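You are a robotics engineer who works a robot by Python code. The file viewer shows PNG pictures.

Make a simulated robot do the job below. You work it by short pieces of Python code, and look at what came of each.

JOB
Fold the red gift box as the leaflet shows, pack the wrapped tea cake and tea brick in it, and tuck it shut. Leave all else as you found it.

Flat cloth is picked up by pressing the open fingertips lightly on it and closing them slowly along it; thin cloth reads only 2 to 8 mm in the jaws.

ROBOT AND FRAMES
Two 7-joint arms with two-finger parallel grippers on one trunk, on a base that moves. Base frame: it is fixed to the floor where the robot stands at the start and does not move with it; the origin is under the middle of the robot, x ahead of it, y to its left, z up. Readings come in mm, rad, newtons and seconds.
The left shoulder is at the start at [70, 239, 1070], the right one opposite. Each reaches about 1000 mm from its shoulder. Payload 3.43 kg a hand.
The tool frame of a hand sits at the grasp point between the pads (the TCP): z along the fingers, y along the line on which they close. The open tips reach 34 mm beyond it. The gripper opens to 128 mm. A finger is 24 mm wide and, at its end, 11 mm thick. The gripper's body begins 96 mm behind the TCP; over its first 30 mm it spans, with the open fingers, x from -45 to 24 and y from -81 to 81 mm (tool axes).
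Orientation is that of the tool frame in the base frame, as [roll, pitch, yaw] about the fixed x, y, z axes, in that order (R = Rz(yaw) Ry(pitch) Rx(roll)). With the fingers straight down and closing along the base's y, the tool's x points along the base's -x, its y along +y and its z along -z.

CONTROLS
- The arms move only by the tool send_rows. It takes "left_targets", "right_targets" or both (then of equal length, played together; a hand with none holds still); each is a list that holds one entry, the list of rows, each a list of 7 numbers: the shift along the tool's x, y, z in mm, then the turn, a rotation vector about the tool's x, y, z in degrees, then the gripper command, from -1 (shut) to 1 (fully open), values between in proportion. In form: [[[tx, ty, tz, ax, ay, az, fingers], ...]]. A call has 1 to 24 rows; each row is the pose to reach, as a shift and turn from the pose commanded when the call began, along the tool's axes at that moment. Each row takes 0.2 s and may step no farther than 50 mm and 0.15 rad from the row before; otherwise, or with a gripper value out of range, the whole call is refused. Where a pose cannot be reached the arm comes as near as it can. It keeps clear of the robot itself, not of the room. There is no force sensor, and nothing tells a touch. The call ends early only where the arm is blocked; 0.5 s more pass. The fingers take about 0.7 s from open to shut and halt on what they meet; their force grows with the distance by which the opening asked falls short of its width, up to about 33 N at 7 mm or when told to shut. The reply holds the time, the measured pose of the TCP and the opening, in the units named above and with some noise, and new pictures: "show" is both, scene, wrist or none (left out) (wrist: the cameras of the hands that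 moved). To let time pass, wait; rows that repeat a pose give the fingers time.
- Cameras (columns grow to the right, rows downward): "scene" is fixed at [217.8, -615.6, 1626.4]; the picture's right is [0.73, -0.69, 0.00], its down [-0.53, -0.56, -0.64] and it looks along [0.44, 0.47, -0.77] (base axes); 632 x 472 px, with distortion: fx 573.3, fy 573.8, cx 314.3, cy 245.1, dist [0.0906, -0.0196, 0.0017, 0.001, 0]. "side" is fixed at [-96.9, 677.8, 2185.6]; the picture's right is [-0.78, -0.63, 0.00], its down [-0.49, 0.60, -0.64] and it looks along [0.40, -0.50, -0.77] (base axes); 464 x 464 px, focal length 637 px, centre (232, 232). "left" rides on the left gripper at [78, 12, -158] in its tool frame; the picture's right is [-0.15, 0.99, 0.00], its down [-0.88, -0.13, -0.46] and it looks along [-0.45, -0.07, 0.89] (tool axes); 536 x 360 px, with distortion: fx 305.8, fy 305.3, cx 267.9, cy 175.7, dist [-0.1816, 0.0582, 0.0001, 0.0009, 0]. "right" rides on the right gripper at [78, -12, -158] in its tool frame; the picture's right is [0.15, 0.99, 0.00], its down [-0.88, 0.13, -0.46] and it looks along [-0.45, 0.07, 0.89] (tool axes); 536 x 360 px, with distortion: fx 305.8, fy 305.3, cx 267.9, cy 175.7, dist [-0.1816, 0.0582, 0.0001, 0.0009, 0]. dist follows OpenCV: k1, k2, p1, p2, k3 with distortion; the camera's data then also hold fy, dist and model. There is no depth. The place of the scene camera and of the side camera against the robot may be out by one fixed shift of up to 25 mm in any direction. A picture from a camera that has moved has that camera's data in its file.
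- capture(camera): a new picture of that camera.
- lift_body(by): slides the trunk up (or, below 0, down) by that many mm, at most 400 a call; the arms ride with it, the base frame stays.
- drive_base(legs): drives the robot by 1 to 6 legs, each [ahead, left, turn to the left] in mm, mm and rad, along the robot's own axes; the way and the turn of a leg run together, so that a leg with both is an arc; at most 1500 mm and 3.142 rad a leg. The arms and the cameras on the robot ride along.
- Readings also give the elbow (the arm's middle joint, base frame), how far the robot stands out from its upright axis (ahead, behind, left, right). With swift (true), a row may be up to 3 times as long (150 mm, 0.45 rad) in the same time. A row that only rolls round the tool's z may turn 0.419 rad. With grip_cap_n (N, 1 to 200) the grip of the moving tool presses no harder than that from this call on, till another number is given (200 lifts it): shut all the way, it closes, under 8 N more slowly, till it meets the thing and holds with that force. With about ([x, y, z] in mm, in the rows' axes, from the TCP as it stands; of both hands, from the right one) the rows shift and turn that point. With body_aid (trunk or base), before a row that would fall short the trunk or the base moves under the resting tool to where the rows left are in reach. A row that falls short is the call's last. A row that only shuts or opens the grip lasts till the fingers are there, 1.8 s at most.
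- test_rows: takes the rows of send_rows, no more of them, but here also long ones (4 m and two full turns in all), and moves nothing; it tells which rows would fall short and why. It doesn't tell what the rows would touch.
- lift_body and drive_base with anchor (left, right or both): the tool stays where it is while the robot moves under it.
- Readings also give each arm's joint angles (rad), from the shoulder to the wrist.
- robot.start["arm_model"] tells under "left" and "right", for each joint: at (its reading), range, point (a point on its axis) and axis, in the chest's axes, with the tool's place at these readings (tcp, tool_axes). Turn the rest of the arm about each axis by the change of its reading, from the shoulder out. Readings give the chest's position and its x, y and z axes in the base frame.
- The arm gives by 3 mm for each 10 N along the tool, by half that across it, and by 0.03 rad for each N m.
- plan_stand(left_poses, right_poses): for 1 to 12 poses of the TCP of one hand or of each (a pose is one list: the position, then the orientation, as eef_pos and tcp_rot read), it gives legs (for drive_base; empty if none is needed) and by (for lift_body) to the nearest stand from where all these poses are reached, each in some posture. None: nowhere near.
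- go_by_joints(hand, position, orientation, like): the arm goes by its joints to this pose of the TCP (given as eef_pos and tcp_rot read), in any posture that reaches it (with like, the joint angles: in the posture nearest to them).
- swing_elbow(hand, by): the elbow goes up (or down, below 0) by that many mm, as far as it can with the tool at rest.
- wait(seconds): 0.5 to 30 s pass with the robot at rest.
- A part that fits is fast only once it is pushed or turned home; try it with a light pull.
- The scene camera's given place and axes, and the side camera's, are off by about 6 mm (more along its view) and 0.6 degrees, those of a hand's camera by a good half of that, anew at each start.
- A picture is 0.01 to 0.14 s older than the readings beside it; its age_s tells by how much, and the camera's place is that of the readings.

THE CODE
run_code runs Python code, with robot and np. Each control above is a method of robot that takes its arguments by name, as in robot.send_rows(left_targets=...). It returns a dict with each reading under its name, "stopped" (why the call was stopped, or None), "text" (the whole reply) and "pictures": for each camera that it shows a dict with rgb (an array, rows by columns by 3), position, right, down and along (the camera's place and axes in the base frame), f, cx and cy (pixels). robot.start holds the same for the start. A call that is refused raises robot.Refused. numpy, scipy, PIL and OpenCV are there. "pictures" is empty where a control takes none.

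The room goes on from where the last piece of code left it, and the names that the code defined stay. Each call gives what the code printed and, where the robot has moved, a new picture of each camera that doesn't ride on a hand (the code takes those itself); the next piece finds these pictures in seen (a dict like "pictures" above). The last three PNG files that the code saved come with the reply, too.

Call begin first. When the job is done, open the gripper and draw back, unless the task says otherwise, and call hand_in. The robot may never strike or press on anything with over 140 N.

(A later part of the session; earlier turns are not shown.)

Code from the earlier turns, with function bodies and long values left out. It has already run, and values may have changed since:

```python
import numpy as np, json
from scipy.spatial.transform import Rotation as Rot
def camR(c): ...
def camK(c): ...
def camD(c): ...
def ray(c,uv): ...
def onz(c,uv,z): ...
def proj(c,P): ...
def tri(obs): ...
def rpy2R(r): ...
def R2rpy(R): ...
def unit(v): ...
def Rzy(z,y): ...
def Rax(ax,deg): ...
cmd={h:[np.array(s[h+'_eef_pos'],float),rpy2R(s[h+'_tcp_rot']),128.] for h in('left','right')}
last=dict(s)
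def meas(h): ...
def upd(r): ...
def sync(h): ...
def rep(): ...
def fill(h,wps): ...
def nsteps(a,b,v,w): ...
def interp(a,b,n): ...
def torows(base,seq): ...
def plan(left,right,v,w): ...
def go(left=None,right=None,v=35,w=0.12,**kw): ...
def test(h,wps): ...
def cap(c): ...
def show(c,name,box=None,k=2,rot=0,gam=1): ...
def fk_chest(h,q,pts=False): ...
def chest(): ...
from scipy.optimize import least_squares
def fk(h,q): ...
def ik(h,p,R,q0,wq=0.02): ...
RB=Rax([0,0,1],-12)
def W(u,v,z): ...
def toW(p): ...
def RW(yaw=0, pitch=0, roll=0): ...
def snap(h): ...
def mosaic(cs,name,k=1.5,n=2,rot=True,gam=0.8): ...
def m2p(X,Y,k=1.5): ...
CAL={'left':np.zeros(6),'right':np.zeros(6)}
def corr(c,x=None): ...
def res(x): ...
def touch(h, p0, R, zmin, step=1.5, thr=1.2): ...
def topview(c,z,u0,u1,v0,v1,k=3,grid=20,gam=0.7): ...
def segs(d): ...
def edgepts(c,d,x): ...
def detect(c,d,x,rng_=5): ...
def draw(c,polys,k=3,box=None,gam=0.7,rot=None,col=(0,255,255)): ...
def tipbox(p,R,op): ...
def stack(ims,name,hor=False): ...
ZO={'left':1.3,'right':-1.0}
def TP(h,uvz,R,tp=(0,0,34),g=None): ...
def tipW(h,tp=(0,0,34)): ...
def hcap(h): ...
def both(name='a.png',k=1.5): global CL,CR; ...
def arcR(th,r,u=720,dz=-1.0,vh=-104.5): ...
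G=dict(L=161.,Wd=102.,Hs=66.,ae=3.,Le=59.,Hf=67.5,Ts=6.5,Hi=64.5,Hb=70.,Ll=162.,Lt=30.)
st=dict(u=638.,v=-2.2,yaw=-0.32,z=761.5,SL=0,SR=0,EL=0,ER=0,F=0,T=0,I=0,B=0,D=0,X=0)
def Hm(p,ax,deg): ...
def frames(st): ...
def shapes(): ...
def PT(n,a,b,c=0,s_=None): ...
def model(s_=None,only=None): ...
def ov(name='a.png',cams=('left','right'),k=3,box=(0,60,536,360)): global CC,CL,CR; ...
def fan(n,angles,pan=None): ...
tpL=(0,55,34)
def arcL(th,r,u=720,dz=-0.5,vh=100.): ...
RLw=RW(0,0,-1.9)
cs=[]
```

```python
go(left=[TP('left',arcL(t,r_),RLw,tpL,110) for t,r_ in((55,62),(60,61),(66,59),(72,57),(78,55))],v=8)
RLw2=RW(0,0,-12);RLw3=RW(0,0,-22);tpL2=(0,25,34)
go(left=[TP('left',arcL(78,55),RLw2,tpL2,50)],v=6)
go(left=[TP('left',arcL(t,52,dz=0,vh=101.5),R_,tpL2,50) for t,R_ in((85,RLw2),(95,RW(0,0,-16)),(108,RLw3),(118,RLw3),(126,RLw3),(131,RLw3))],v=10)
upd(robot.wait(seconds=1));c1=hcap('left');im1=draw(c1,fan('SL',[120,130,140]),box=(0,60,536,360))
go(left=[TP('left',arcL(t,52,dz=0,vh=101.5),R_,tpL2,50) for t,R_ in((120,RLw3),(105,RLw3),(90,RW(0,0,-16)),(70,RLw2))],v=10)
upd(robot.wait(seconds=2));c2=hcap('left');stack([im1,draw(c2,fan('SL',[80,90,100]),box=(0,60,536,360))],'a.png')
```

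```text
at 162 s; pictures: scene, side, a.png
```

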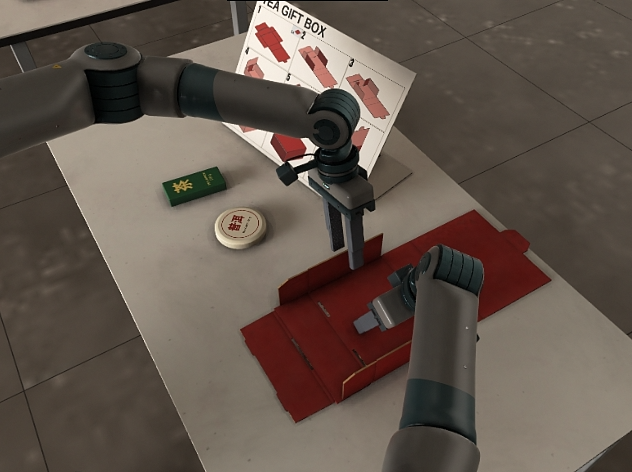

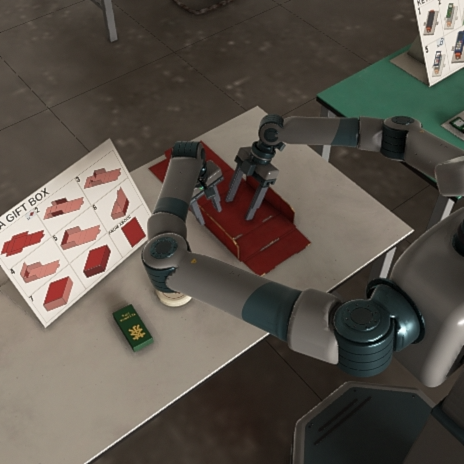

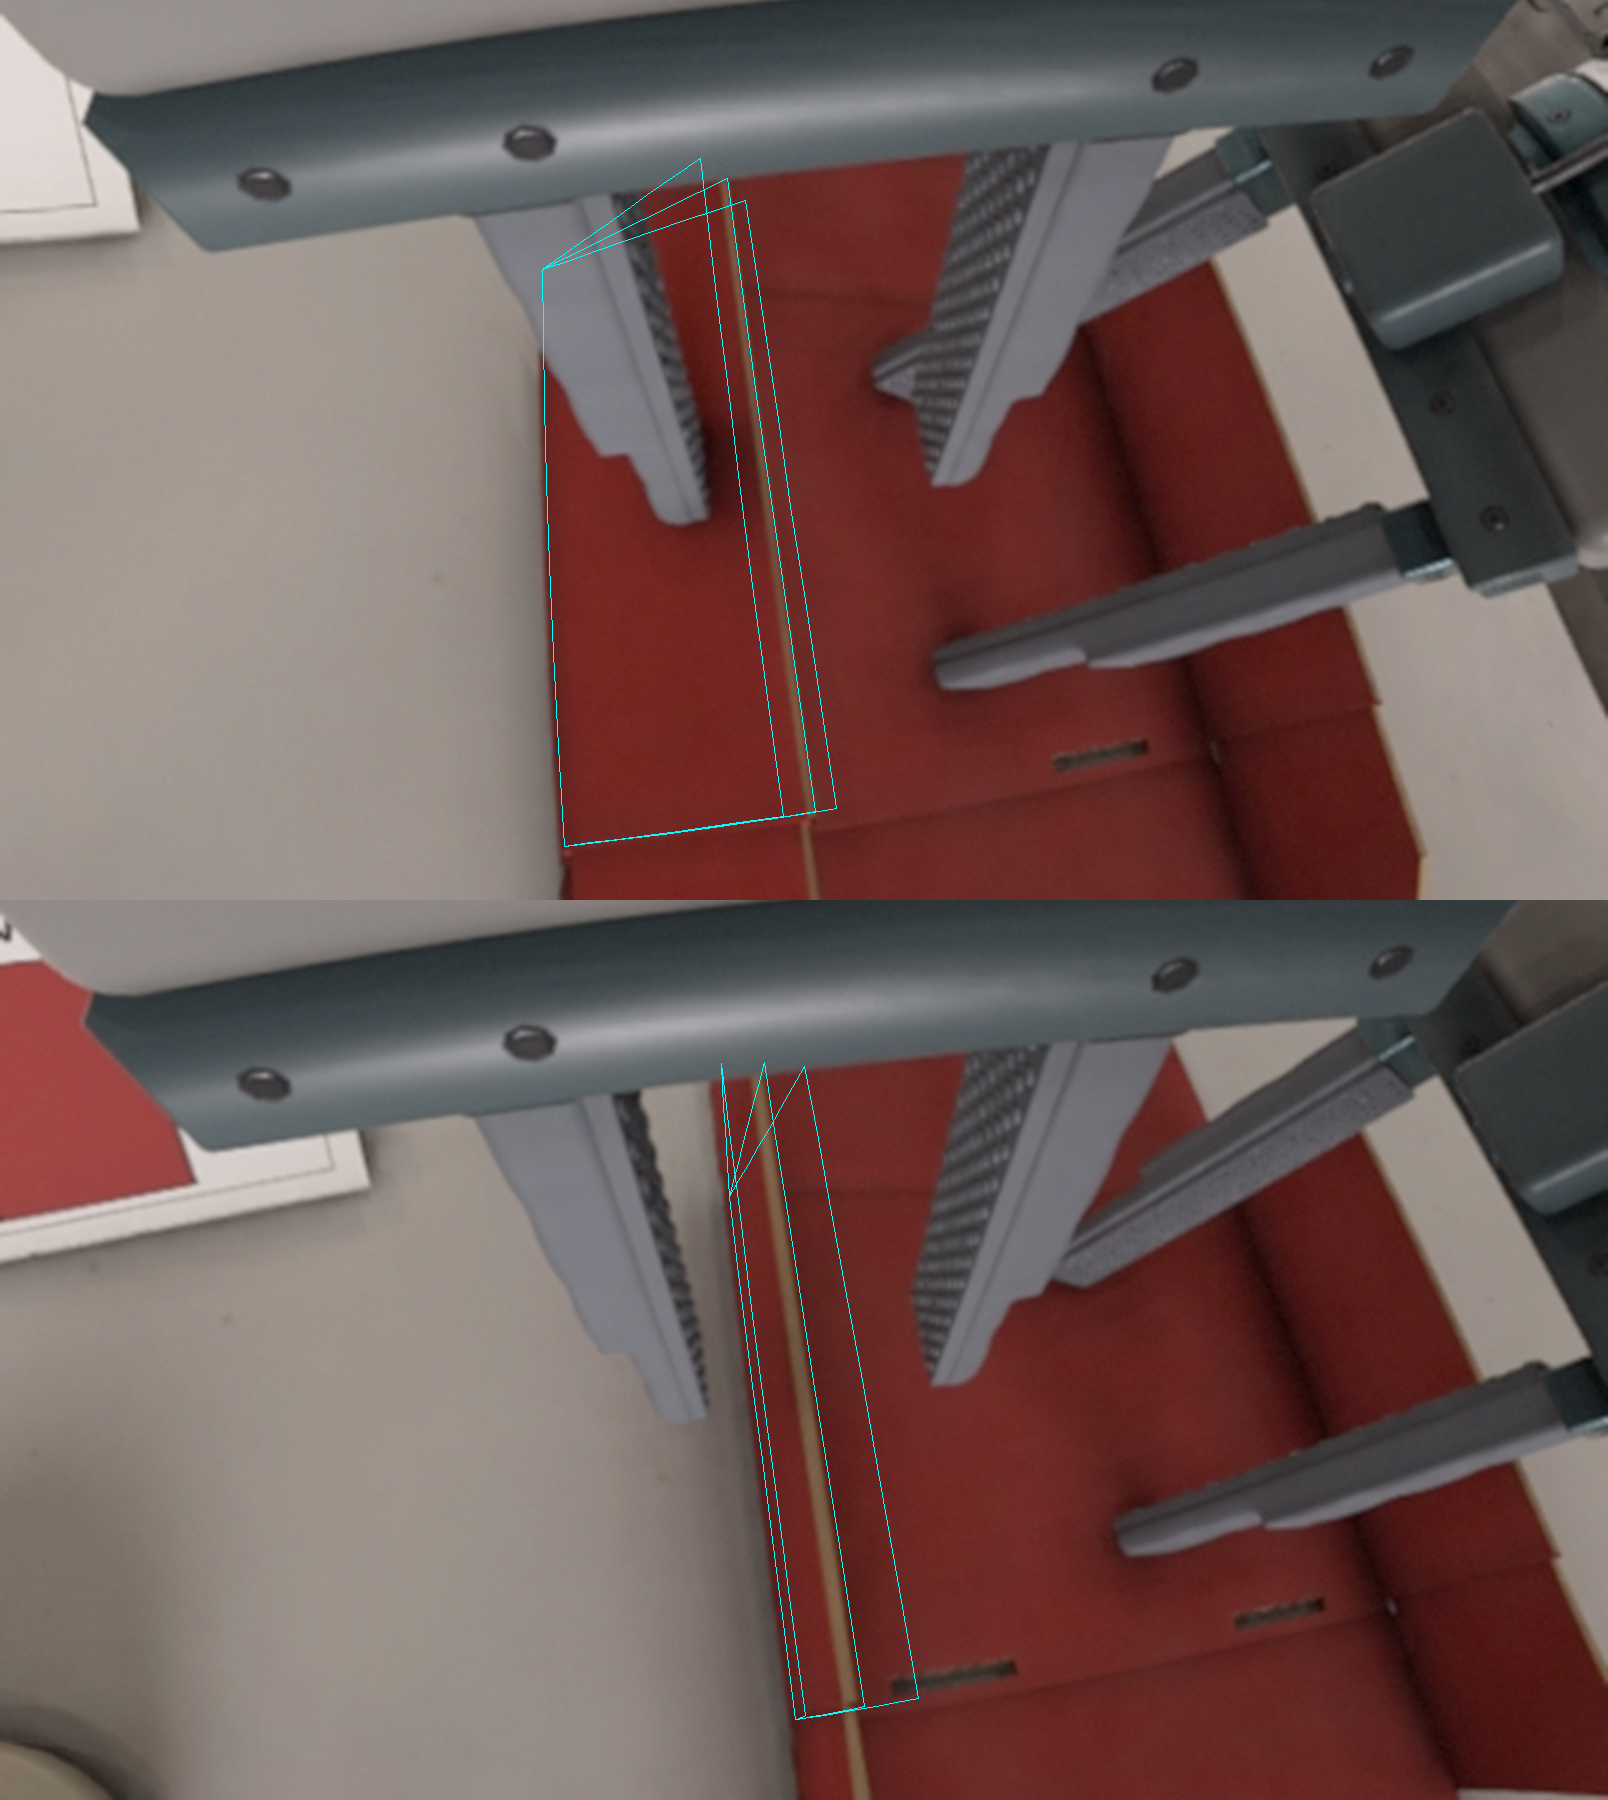

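```python
st['SL']=88
go(left=[TP('left',(720,125,860),RLw2,tpL2,50),TP('left',(620,150,900),RW(),tpL2,50),(W(520,40,880),RW(0,25),128),(W(530,10,850),RW(0,35),128)])
ov(cams=('left',));show(CC['left'],'b.png',k=3,rot=180,gam=.7)
```

```text
at 166 s; pictures: scene, side, a.png, b.png
```

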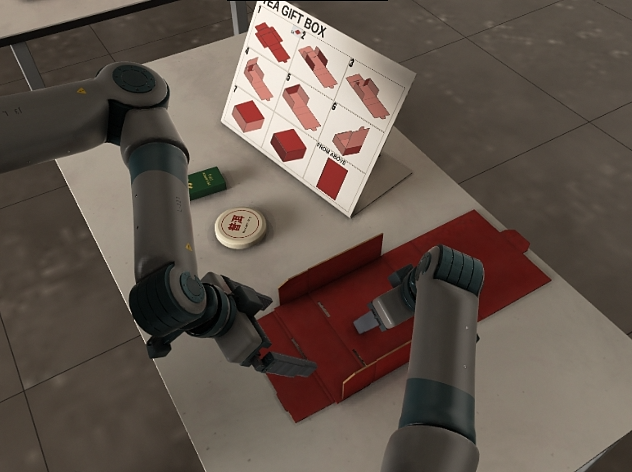

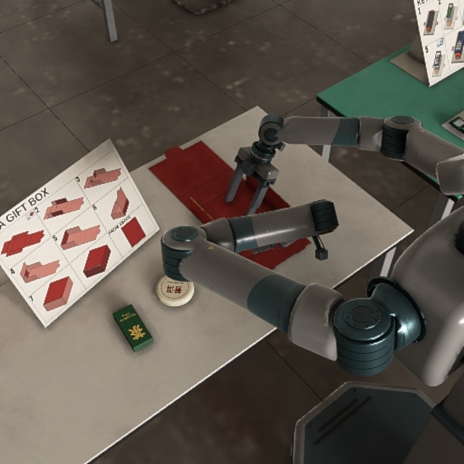

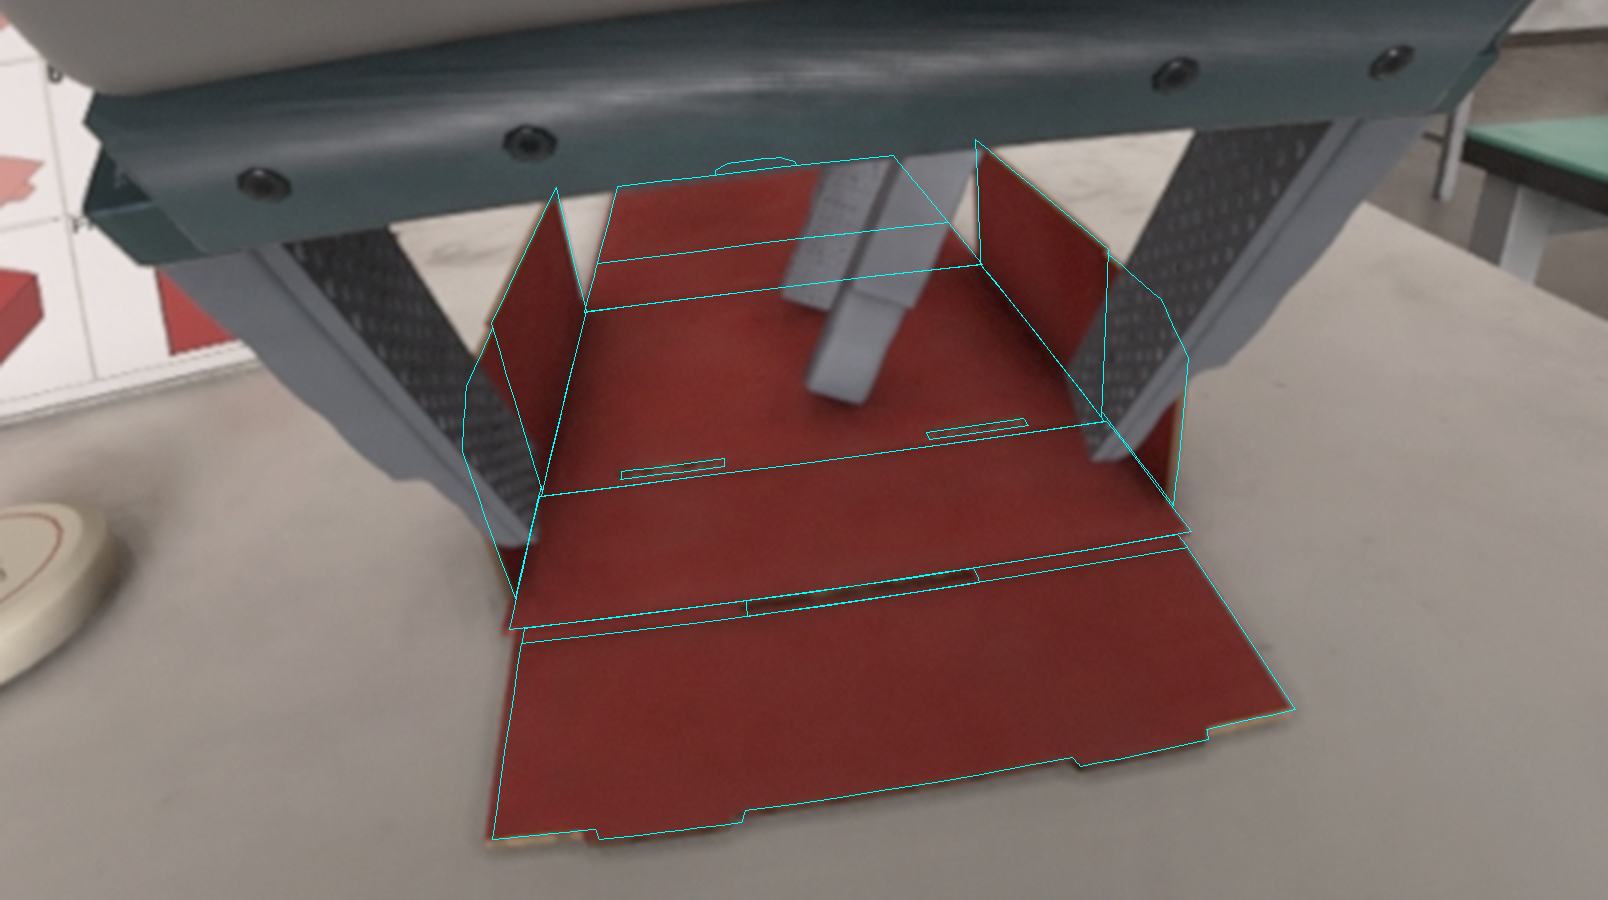

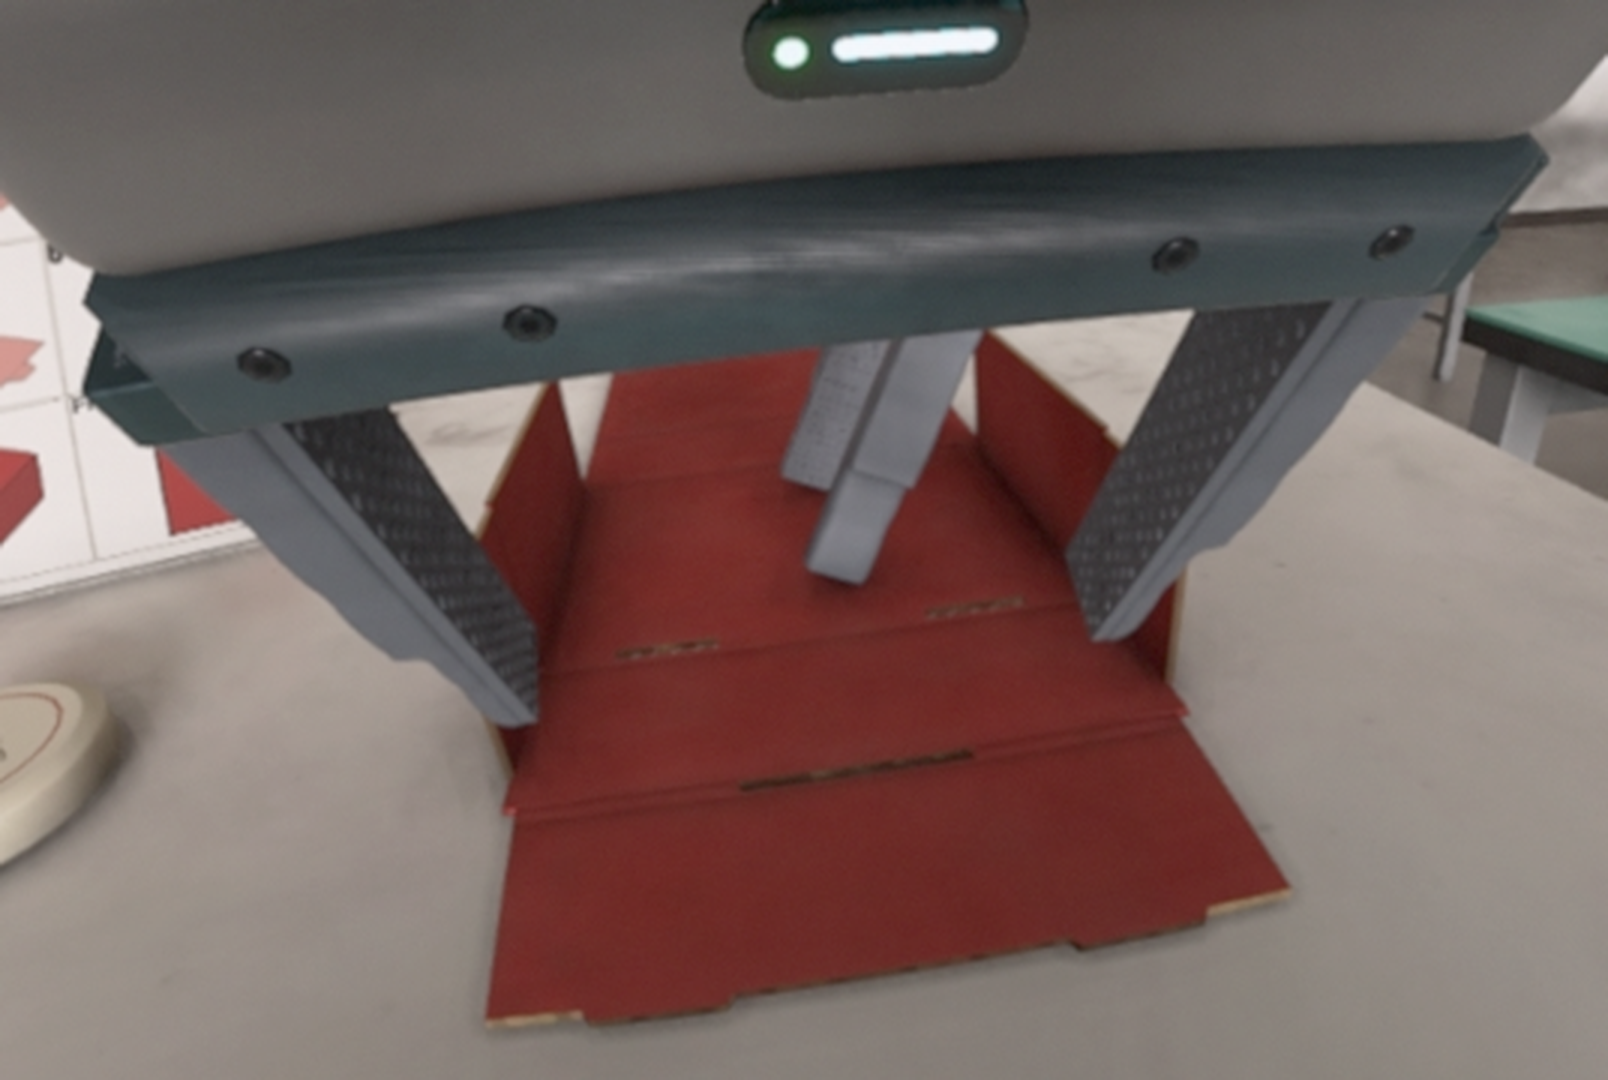

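```python
def earpose(h,sg,phi,R,r=40,z=779,extra=0):
    f=np.radians(phi);H=toW(PT('base',G['ae'],sg*G['Wd']))
    d=np.array([-np.cos(f),-sg*np.sin(f),0]);n=np.array([-np.sin(f),sg*np.cos(f),0]);nt=R.T@(RB@n)
    hh=11.5*abs(nt[0])+8.5*abs(nt[1])
    p=H+r*d+(1.5+hh+extra)*n;return TP(h,(p[0],p[1],z),R,(0,0,34),0)
REl=RW(0,20,-15)
go(left=[(W(520,80,900),RW(0,25),0),TP('left',(600,130,860),REl,(0,0,34),0),earpose('left',1,0,REl,z=840,extra=14),earpose('left',1,0,REl,extra=14)])
c0=hcap('left')
go(left=[earpose('left',1,f,REl) for f in range(0,91,10)],v=10)
st['EL']=90;c1=hcap('left');stack([draw(c0,[],box=(0,60,536,360)),draw(c1,model(),box=(0,60,536,360))],'a.png');rep()
```

```text
left p [ 597.  -205.1  812. ] err [ 0.08 -0.83  0.84] rot err deg [-0.04  0.04  0.04] open 0.0 q [1.279, 0.578, -1.6, 1.901, 0.967, -1.157, 1.471] elb [492.1, 202.4, 1067.2]
right p [ 679.5 -320.7  798.7] err [ 2.12 -5.02  7.31] rot err deg [ 0.01 -0.14  0.07] open 79.5 q [1.22, 0.316, -1.358, 1.134, 1.546, -1.215, -0.848] elb [356.7, -575.3, 1040.6]
at 171 s; pictures: scene, side, a.png
```

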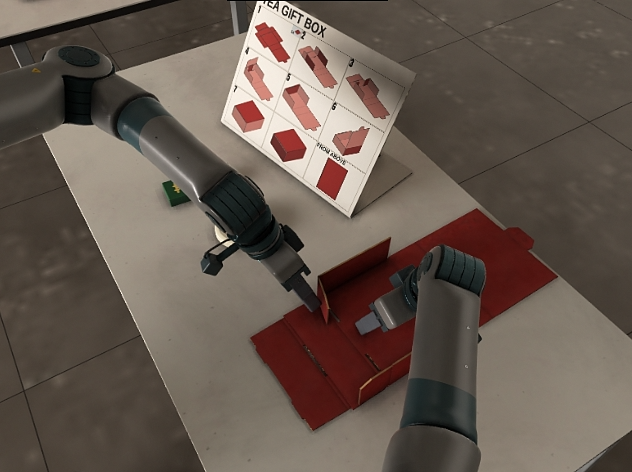

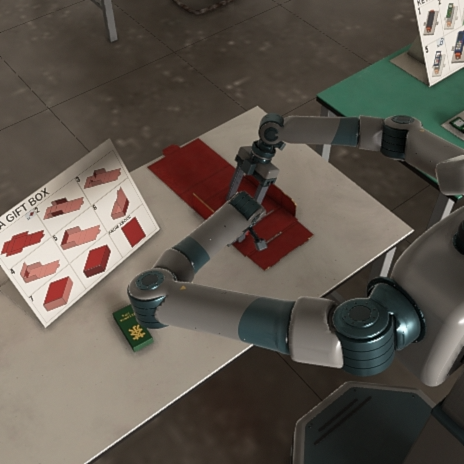

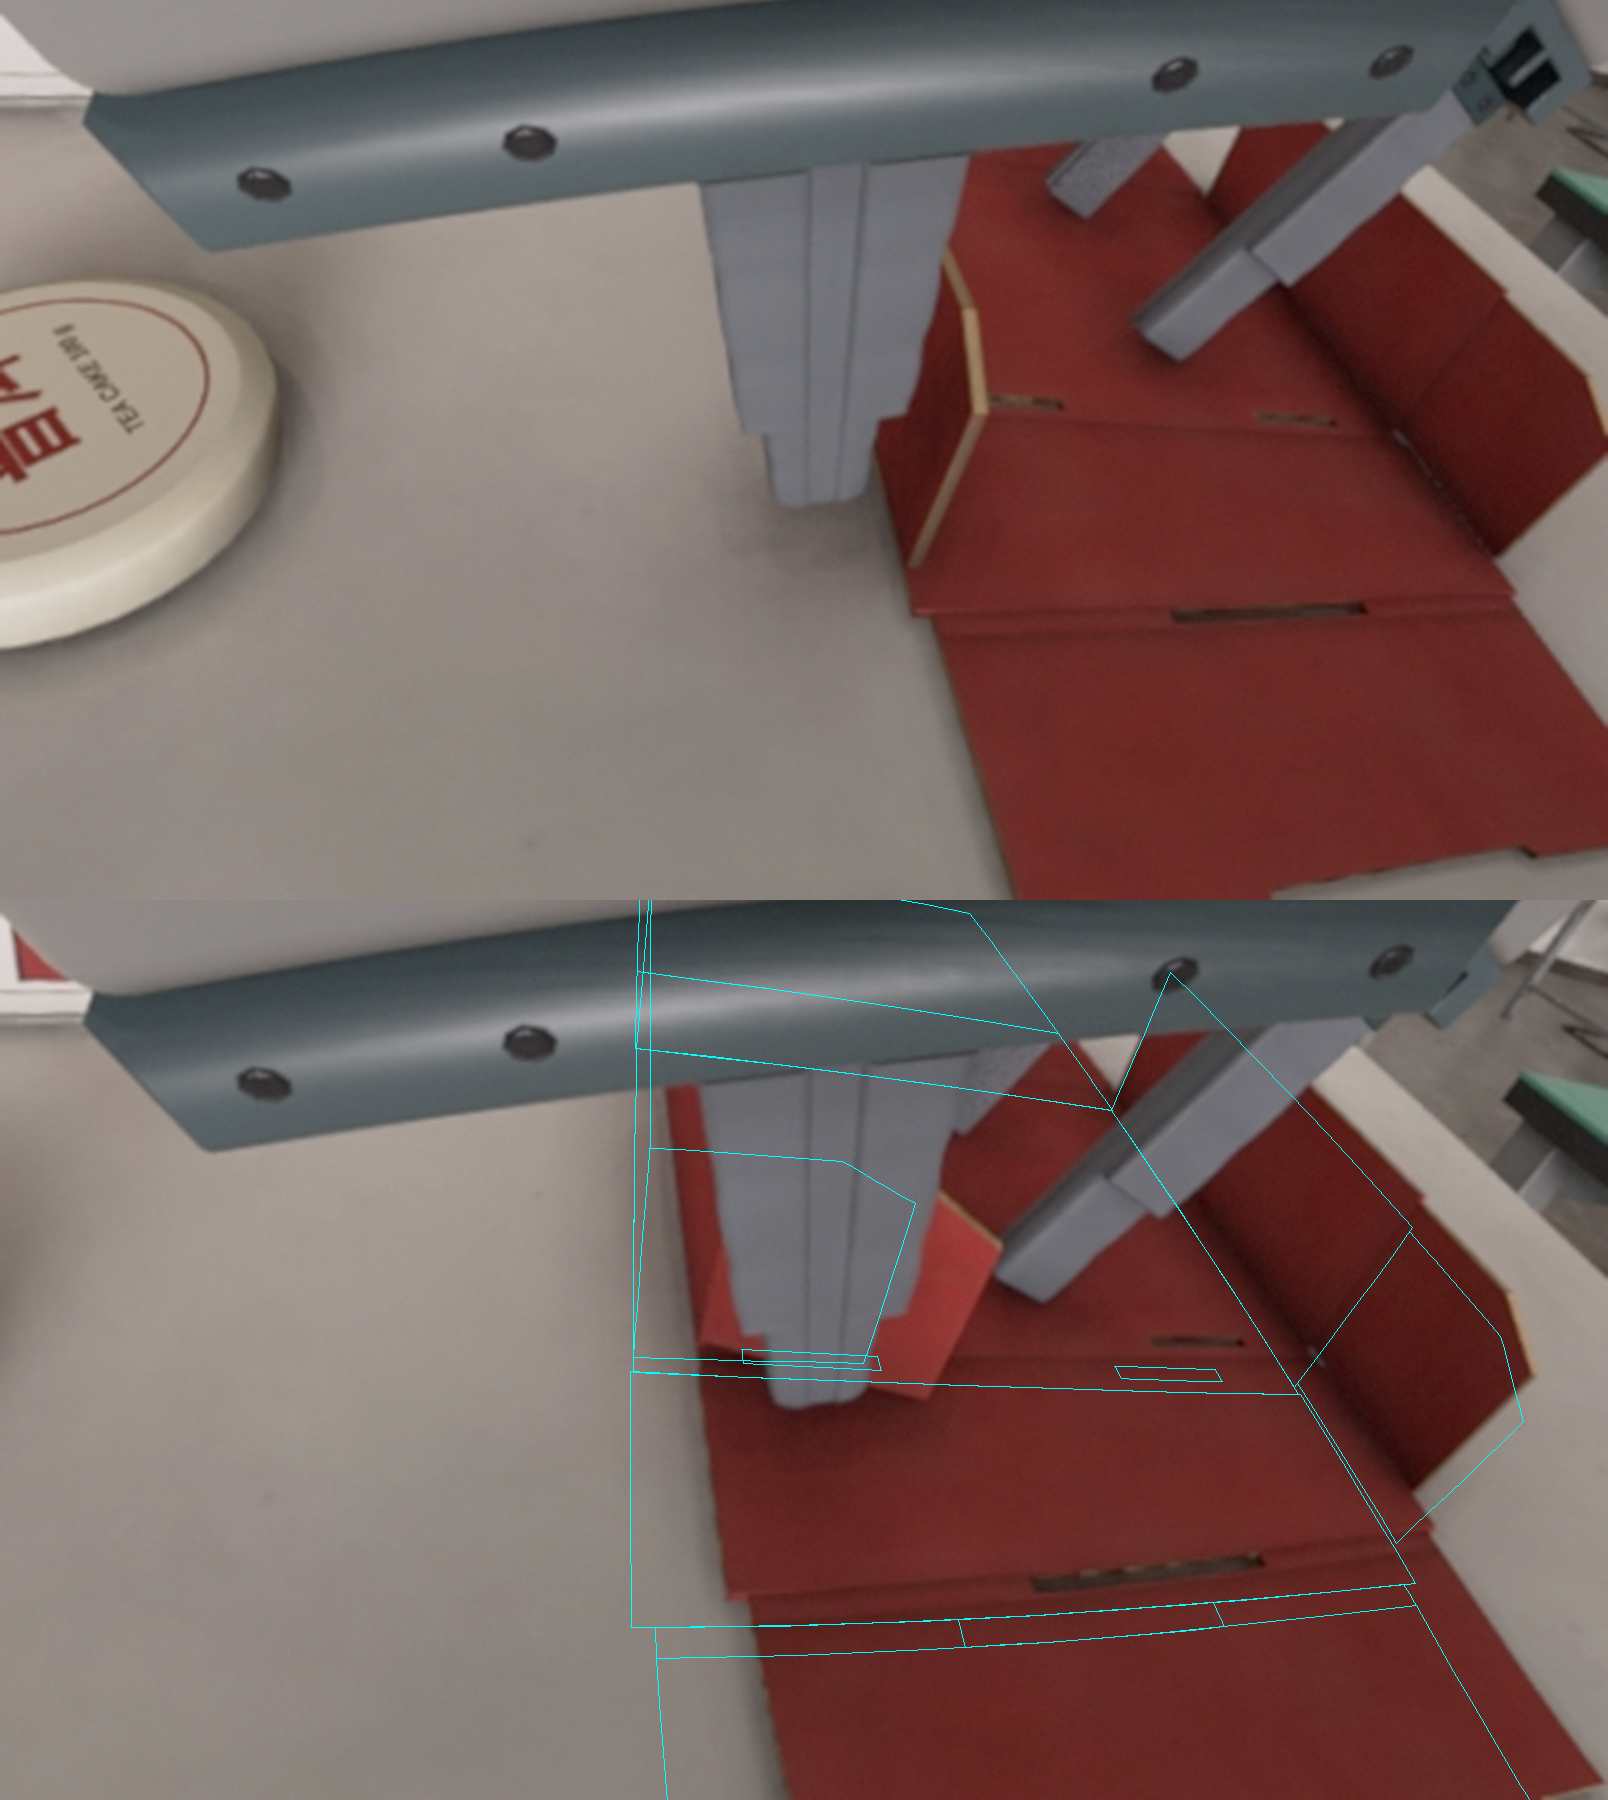

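```python
p=cmd['left'][0]
go(left=[(p+RB@np.array([-25,15,3]),),(p+RB@np.array([-50,20,90]),)],v=15)
m=meas('right')[0];go(right=[(np.r_[m[:2],cmd['right'][0][2]],),(np.r_[m[:2],m[2]+25],)],v=8)
go(left=[(W(560,20,930),RW(0,5),128)])
ov(cams=('left','right'))
```

```text
at 177 s; pictures: scene, side, a.png
```

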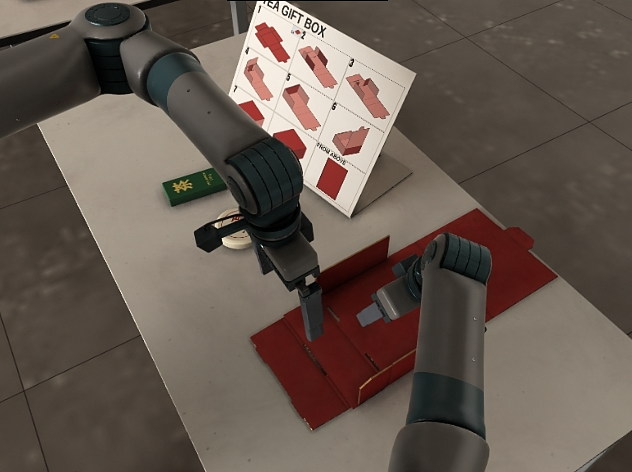

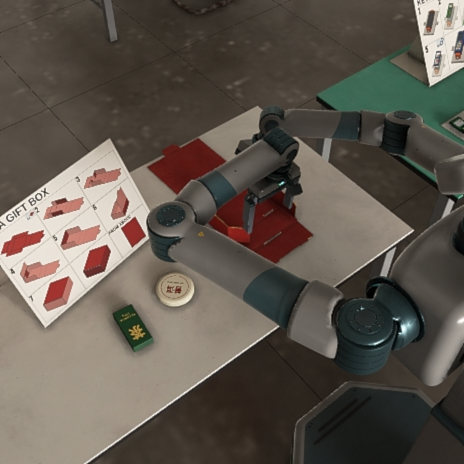

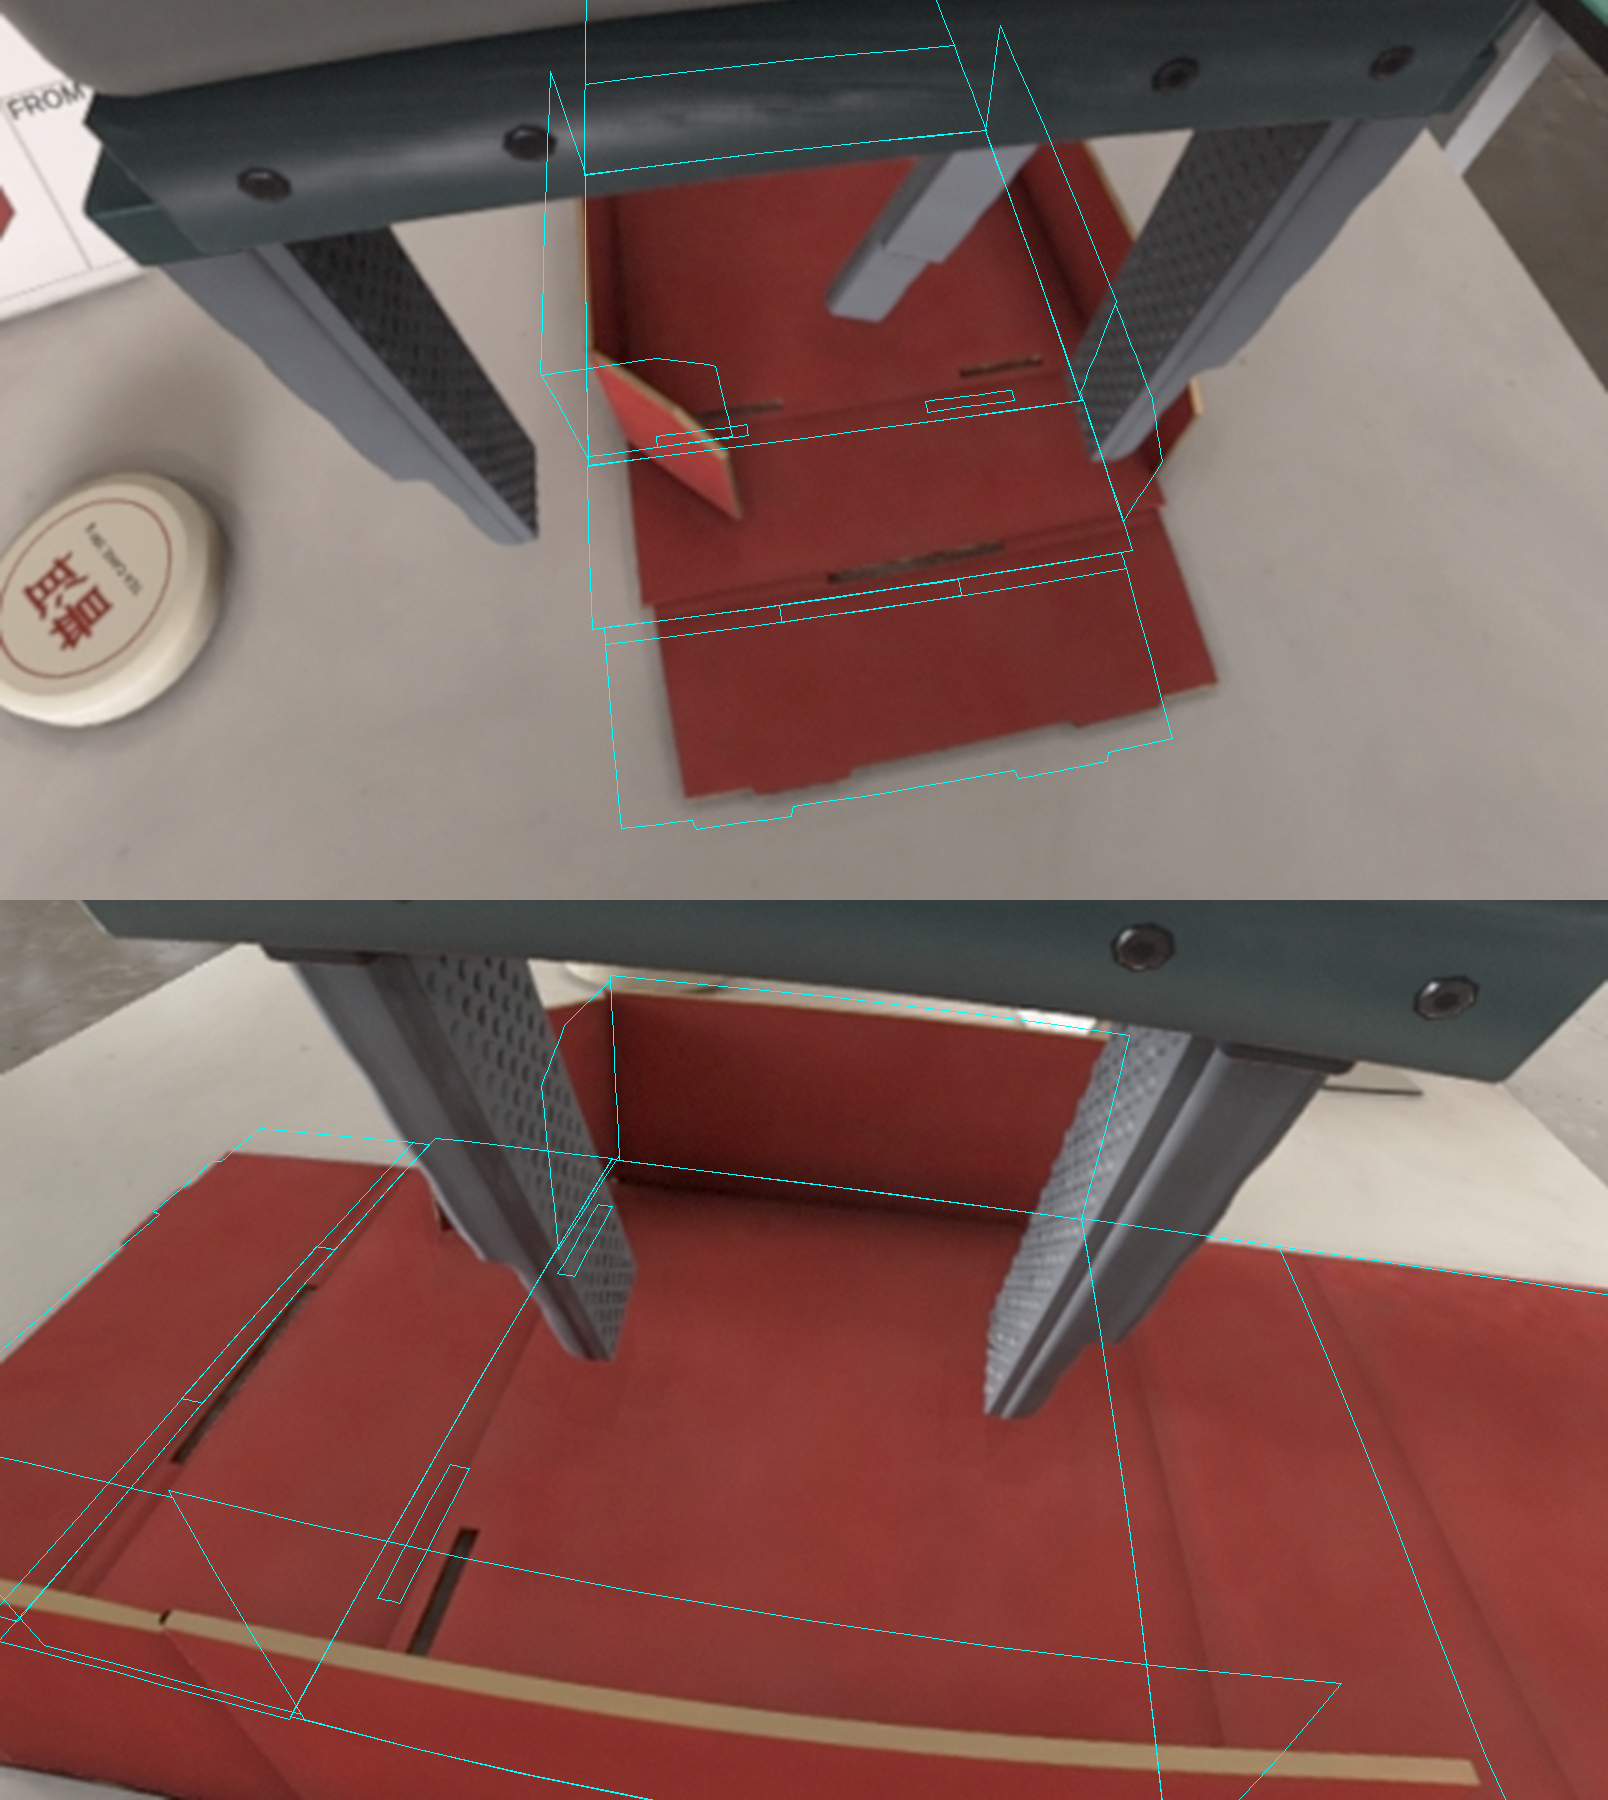

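```python
def unclick(c,X,Y,k=3,box=(0,60),yoff=0):
    x=(X+.5)/k-.5+box[0];y=(Y-yoff+.5)/k-.5+box[1]
    return (535-x,359-y) if c.get('hand') in('left','right') else (x,y)
def fitclicks(obs,free,verbose=True):
    # obs: (cam,(u,v),panel,a,b,c)
    def f(x):
        s_=dict(st);s_.update(zip(free,x));return np.concatenate([proj(corr(o[0]),PT(o[2],o[3],o[4],o[5] if len(o)>5 else 0,s_))[0]-o[1] for o in obs])
    r=least_squares(f,[st[k] for k in free]);st.update(zip(free,map(float,r.x)))
    if verbose: print({k:round(st[k],1) for k in free},'res',r.fun.round(1))
def flatsegs(parts):
    g=G;a3=-g['Hf']-g['Ts']-g['Hi'];b2=g['L']+g['Hb']+g['Ll'];S=[]
    for sg in(1,-1):
        L_=[]
        if 'front' in parts: L_+=[((-80,98.4),(a3+4,96.8),(0,1)),((a3-.8,92),(a3-.8,76),(-1,0)),((a3-.8,32),(a3-.8,2),(-1,0))]
        if 'lid' in parts: L_+=[((g['L']+12,103.5),(b2-4,103.5),(0,1)),((b2-1,98),(b2-1,38),(1,0))]
        for p,q,n in L_:
            for t in np.linspace(0,1,10): S.append([p[0]+(q[0]-p[0])*t,sg*(p[1]+(q[1]-p[1])*t),n[0],sg*n[1]])
    return np.array(S)
def fitflat(cams,parts=('front','lid')):
    global segs
    S=flatsegs(parts);old=segs
    def segs(d):
        Rz=RB@Rax([0,0,1],d[2]+1e-9);return W(d[0],d[1],0)+np.c_[S[:,:2],np.zeros(len(S))]@Rz.T,np.c_[S[:,2:],np.zeros(len(S))]@Rz.T
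    x=np.array([st['u'],st['v'],st['yaw']])
    for it in range(3):
        det=[detect(c,x,CAL[c['hand']],7 if it==0 else 4) for c in cams]
        def f(x):
            r=[]
            for c,D in zip(cams,det):
                if len(D): cc,P,N=edgepts(c,x,CAL[c['hand']]);r.append(((proj(cc,P[D[:,0].astype(int)])-D[:,1:3])*D[:,3:]).sum(1))
            return np.concatenate(r)
        o=least_squares(f,x,loss='soft_l1',f_scale=.7);x=o.x
    segs=old;st.update(u=float(x[0]),v=float(x[1]),yaw=float(x[2]));print('pose',x,[len(D) for D in det],np.std(o.fun).round(2))
c=CC['left']
fitclicks([(c,unclick(c,686,797),'I',-138.5,96),(c,unclick(c,1216,682),'I',-138.5,-96),(c,unclick(c,1000,366),'base',7,-55.5)],['u','v','yaw'])
fitflat([c,CC['right'],hcap('scene'),hcap('side')])
fitclicks([(c,unclick(c,740,518),'EL',-56,104),(c,unclick(c,727,455),'EL',-56,156.5),(c,unclick(c,592,350),'SL',3,168)],['SL','EL'])
stack([draw(CC[h],model(),box=(0,60,536,360)) for h in CC],'a.png')
```

```text
{'u': 650.0, 'v': -18.5, 'yaw': 2.1} res [-0.1  0.1 -0.1  0.   0.2 -0.3]
pose [650.28 -17.71   2.24] [35, 16, 87, 51] 0.45
{'SL': 90.0, 'EL': 42.3} res [ 0.5  0.5  0.2  0.2 -0.2  0.8]
at 177 s; pictures: a.png
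```

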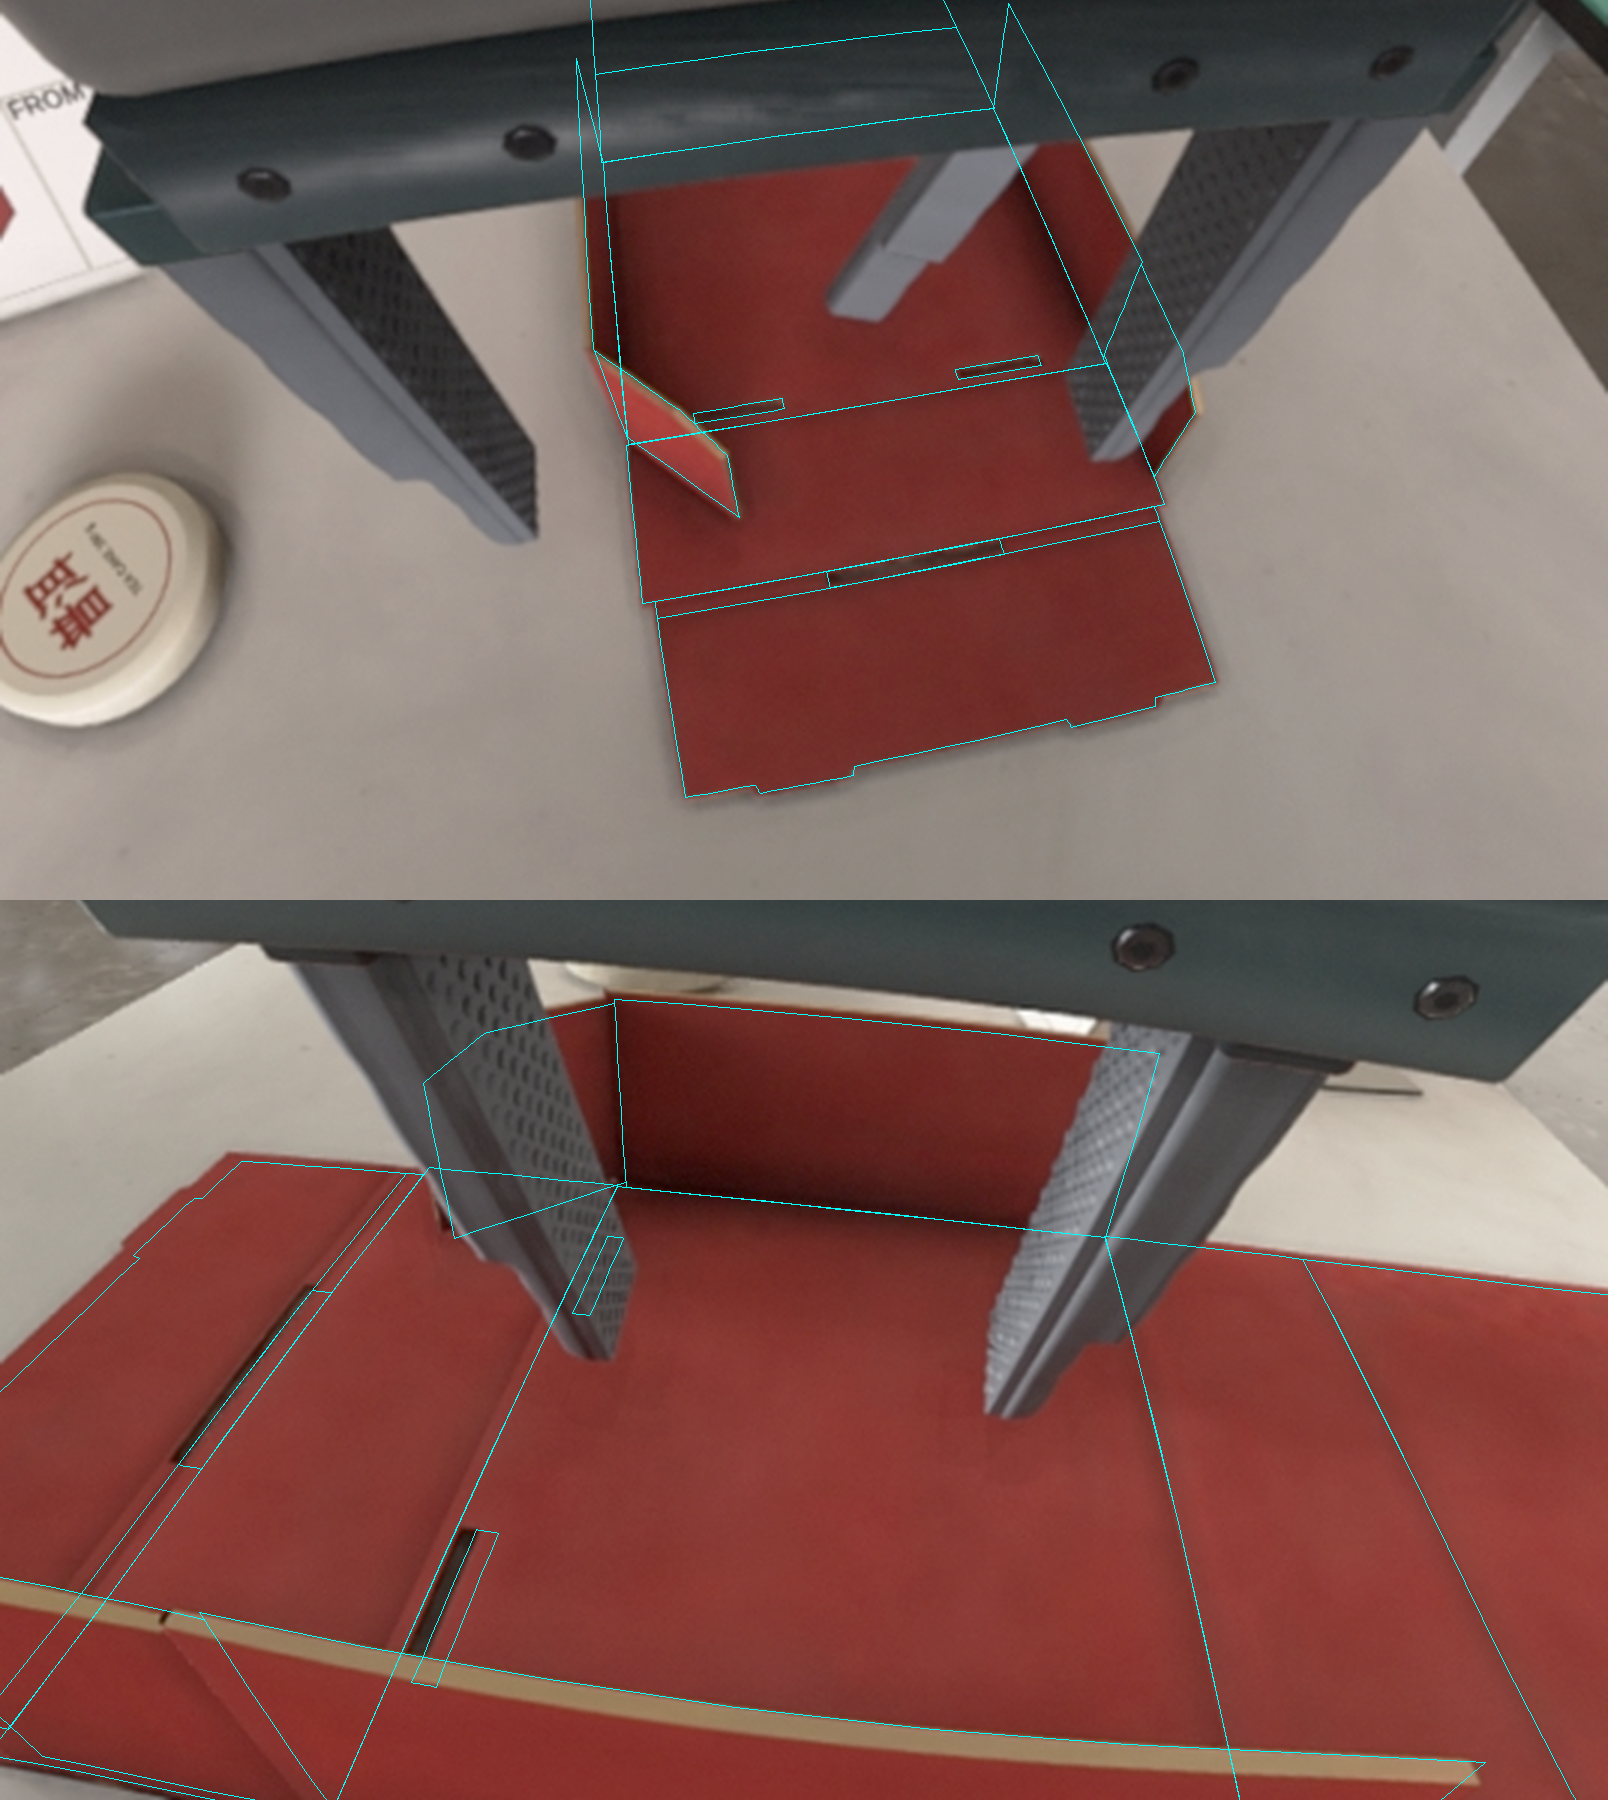

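```python
def BW(a,b,z): p=toW(PT('base',a,b));return (p[0],p[1],z)
def RX(yaw=0,pitch=0,roll=0): return RB@Rax([0,0,1],st['yaw']+1e-9)@RB.T@RW(yaw,pitch,roll)
def holdR(a=108,b=-25,op=60,z=757): return TP('right',BW(a,b,z),RX(90,0,25),(12,0,34),op)
def holdL(a=108,b=25,op=60,z=756): return TP('left',BW(a,b,z),RX(-90,0,-25),(12,0,34),op)
def eargrasp(h,sg,phi,g,wall=88,r=38,hz=24,flip=True):
    e,w_=('EL','SL') if sg>0 else('ER','SR');s_=dict(st);s_[e]=phi;s_[w_]=wall
    M=frames(s_)[e];tip=PT(e,G['ae']-r,sg*(G['Wd']+hz),0,s_)
    z=-sg*M[:3,1];xdir=-M[:3,0]*(-1 if flip else 1);R=np.column_stack([xdir,np.cross(z,xdir),z])
    return (tip+[0,0,ZO[h]]-34*z,R,g)
go(right=[holdR(z=790),holdR(z=772)],v=15);go(right=[holdR()],v=5)
pg=eargrasp('left',1,42,30,wall=90)
print(np.degrees(R2rpy(RB.T@pg[1])))
go(left=[(W(570,70,930),RW(-60),60),(W(600,65,910),RW(-120),30),(pg[0]+[0,0,70],pg[1],30)])
ov(cams=('left',));rep()
```

```text
[180.     0.    44.24]
left p [ 598.4 -216.3  891.7] err [-0.08 -0.52  0.9 ] rot err deg [ 0.01 -0.19  0.01] open 29.7 q [1.503, 0.372, -1.613, 1.606, 1.497, -1.504, -1.133] elb [521.6, 112.8, 1152.2]
right p [ 711.9 -342.5  799. ] err [-0.09 -0.6   7.11] rot err deg [ 0.15 -0.05  0.11] open 59.9 q [1.239, 0.243, -1.326, 0.89, 1.6, -1.257, -1.066] elb [371.7, -545.0, 1051.4]
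at 185 s; pictures: scene, side, a.png
```

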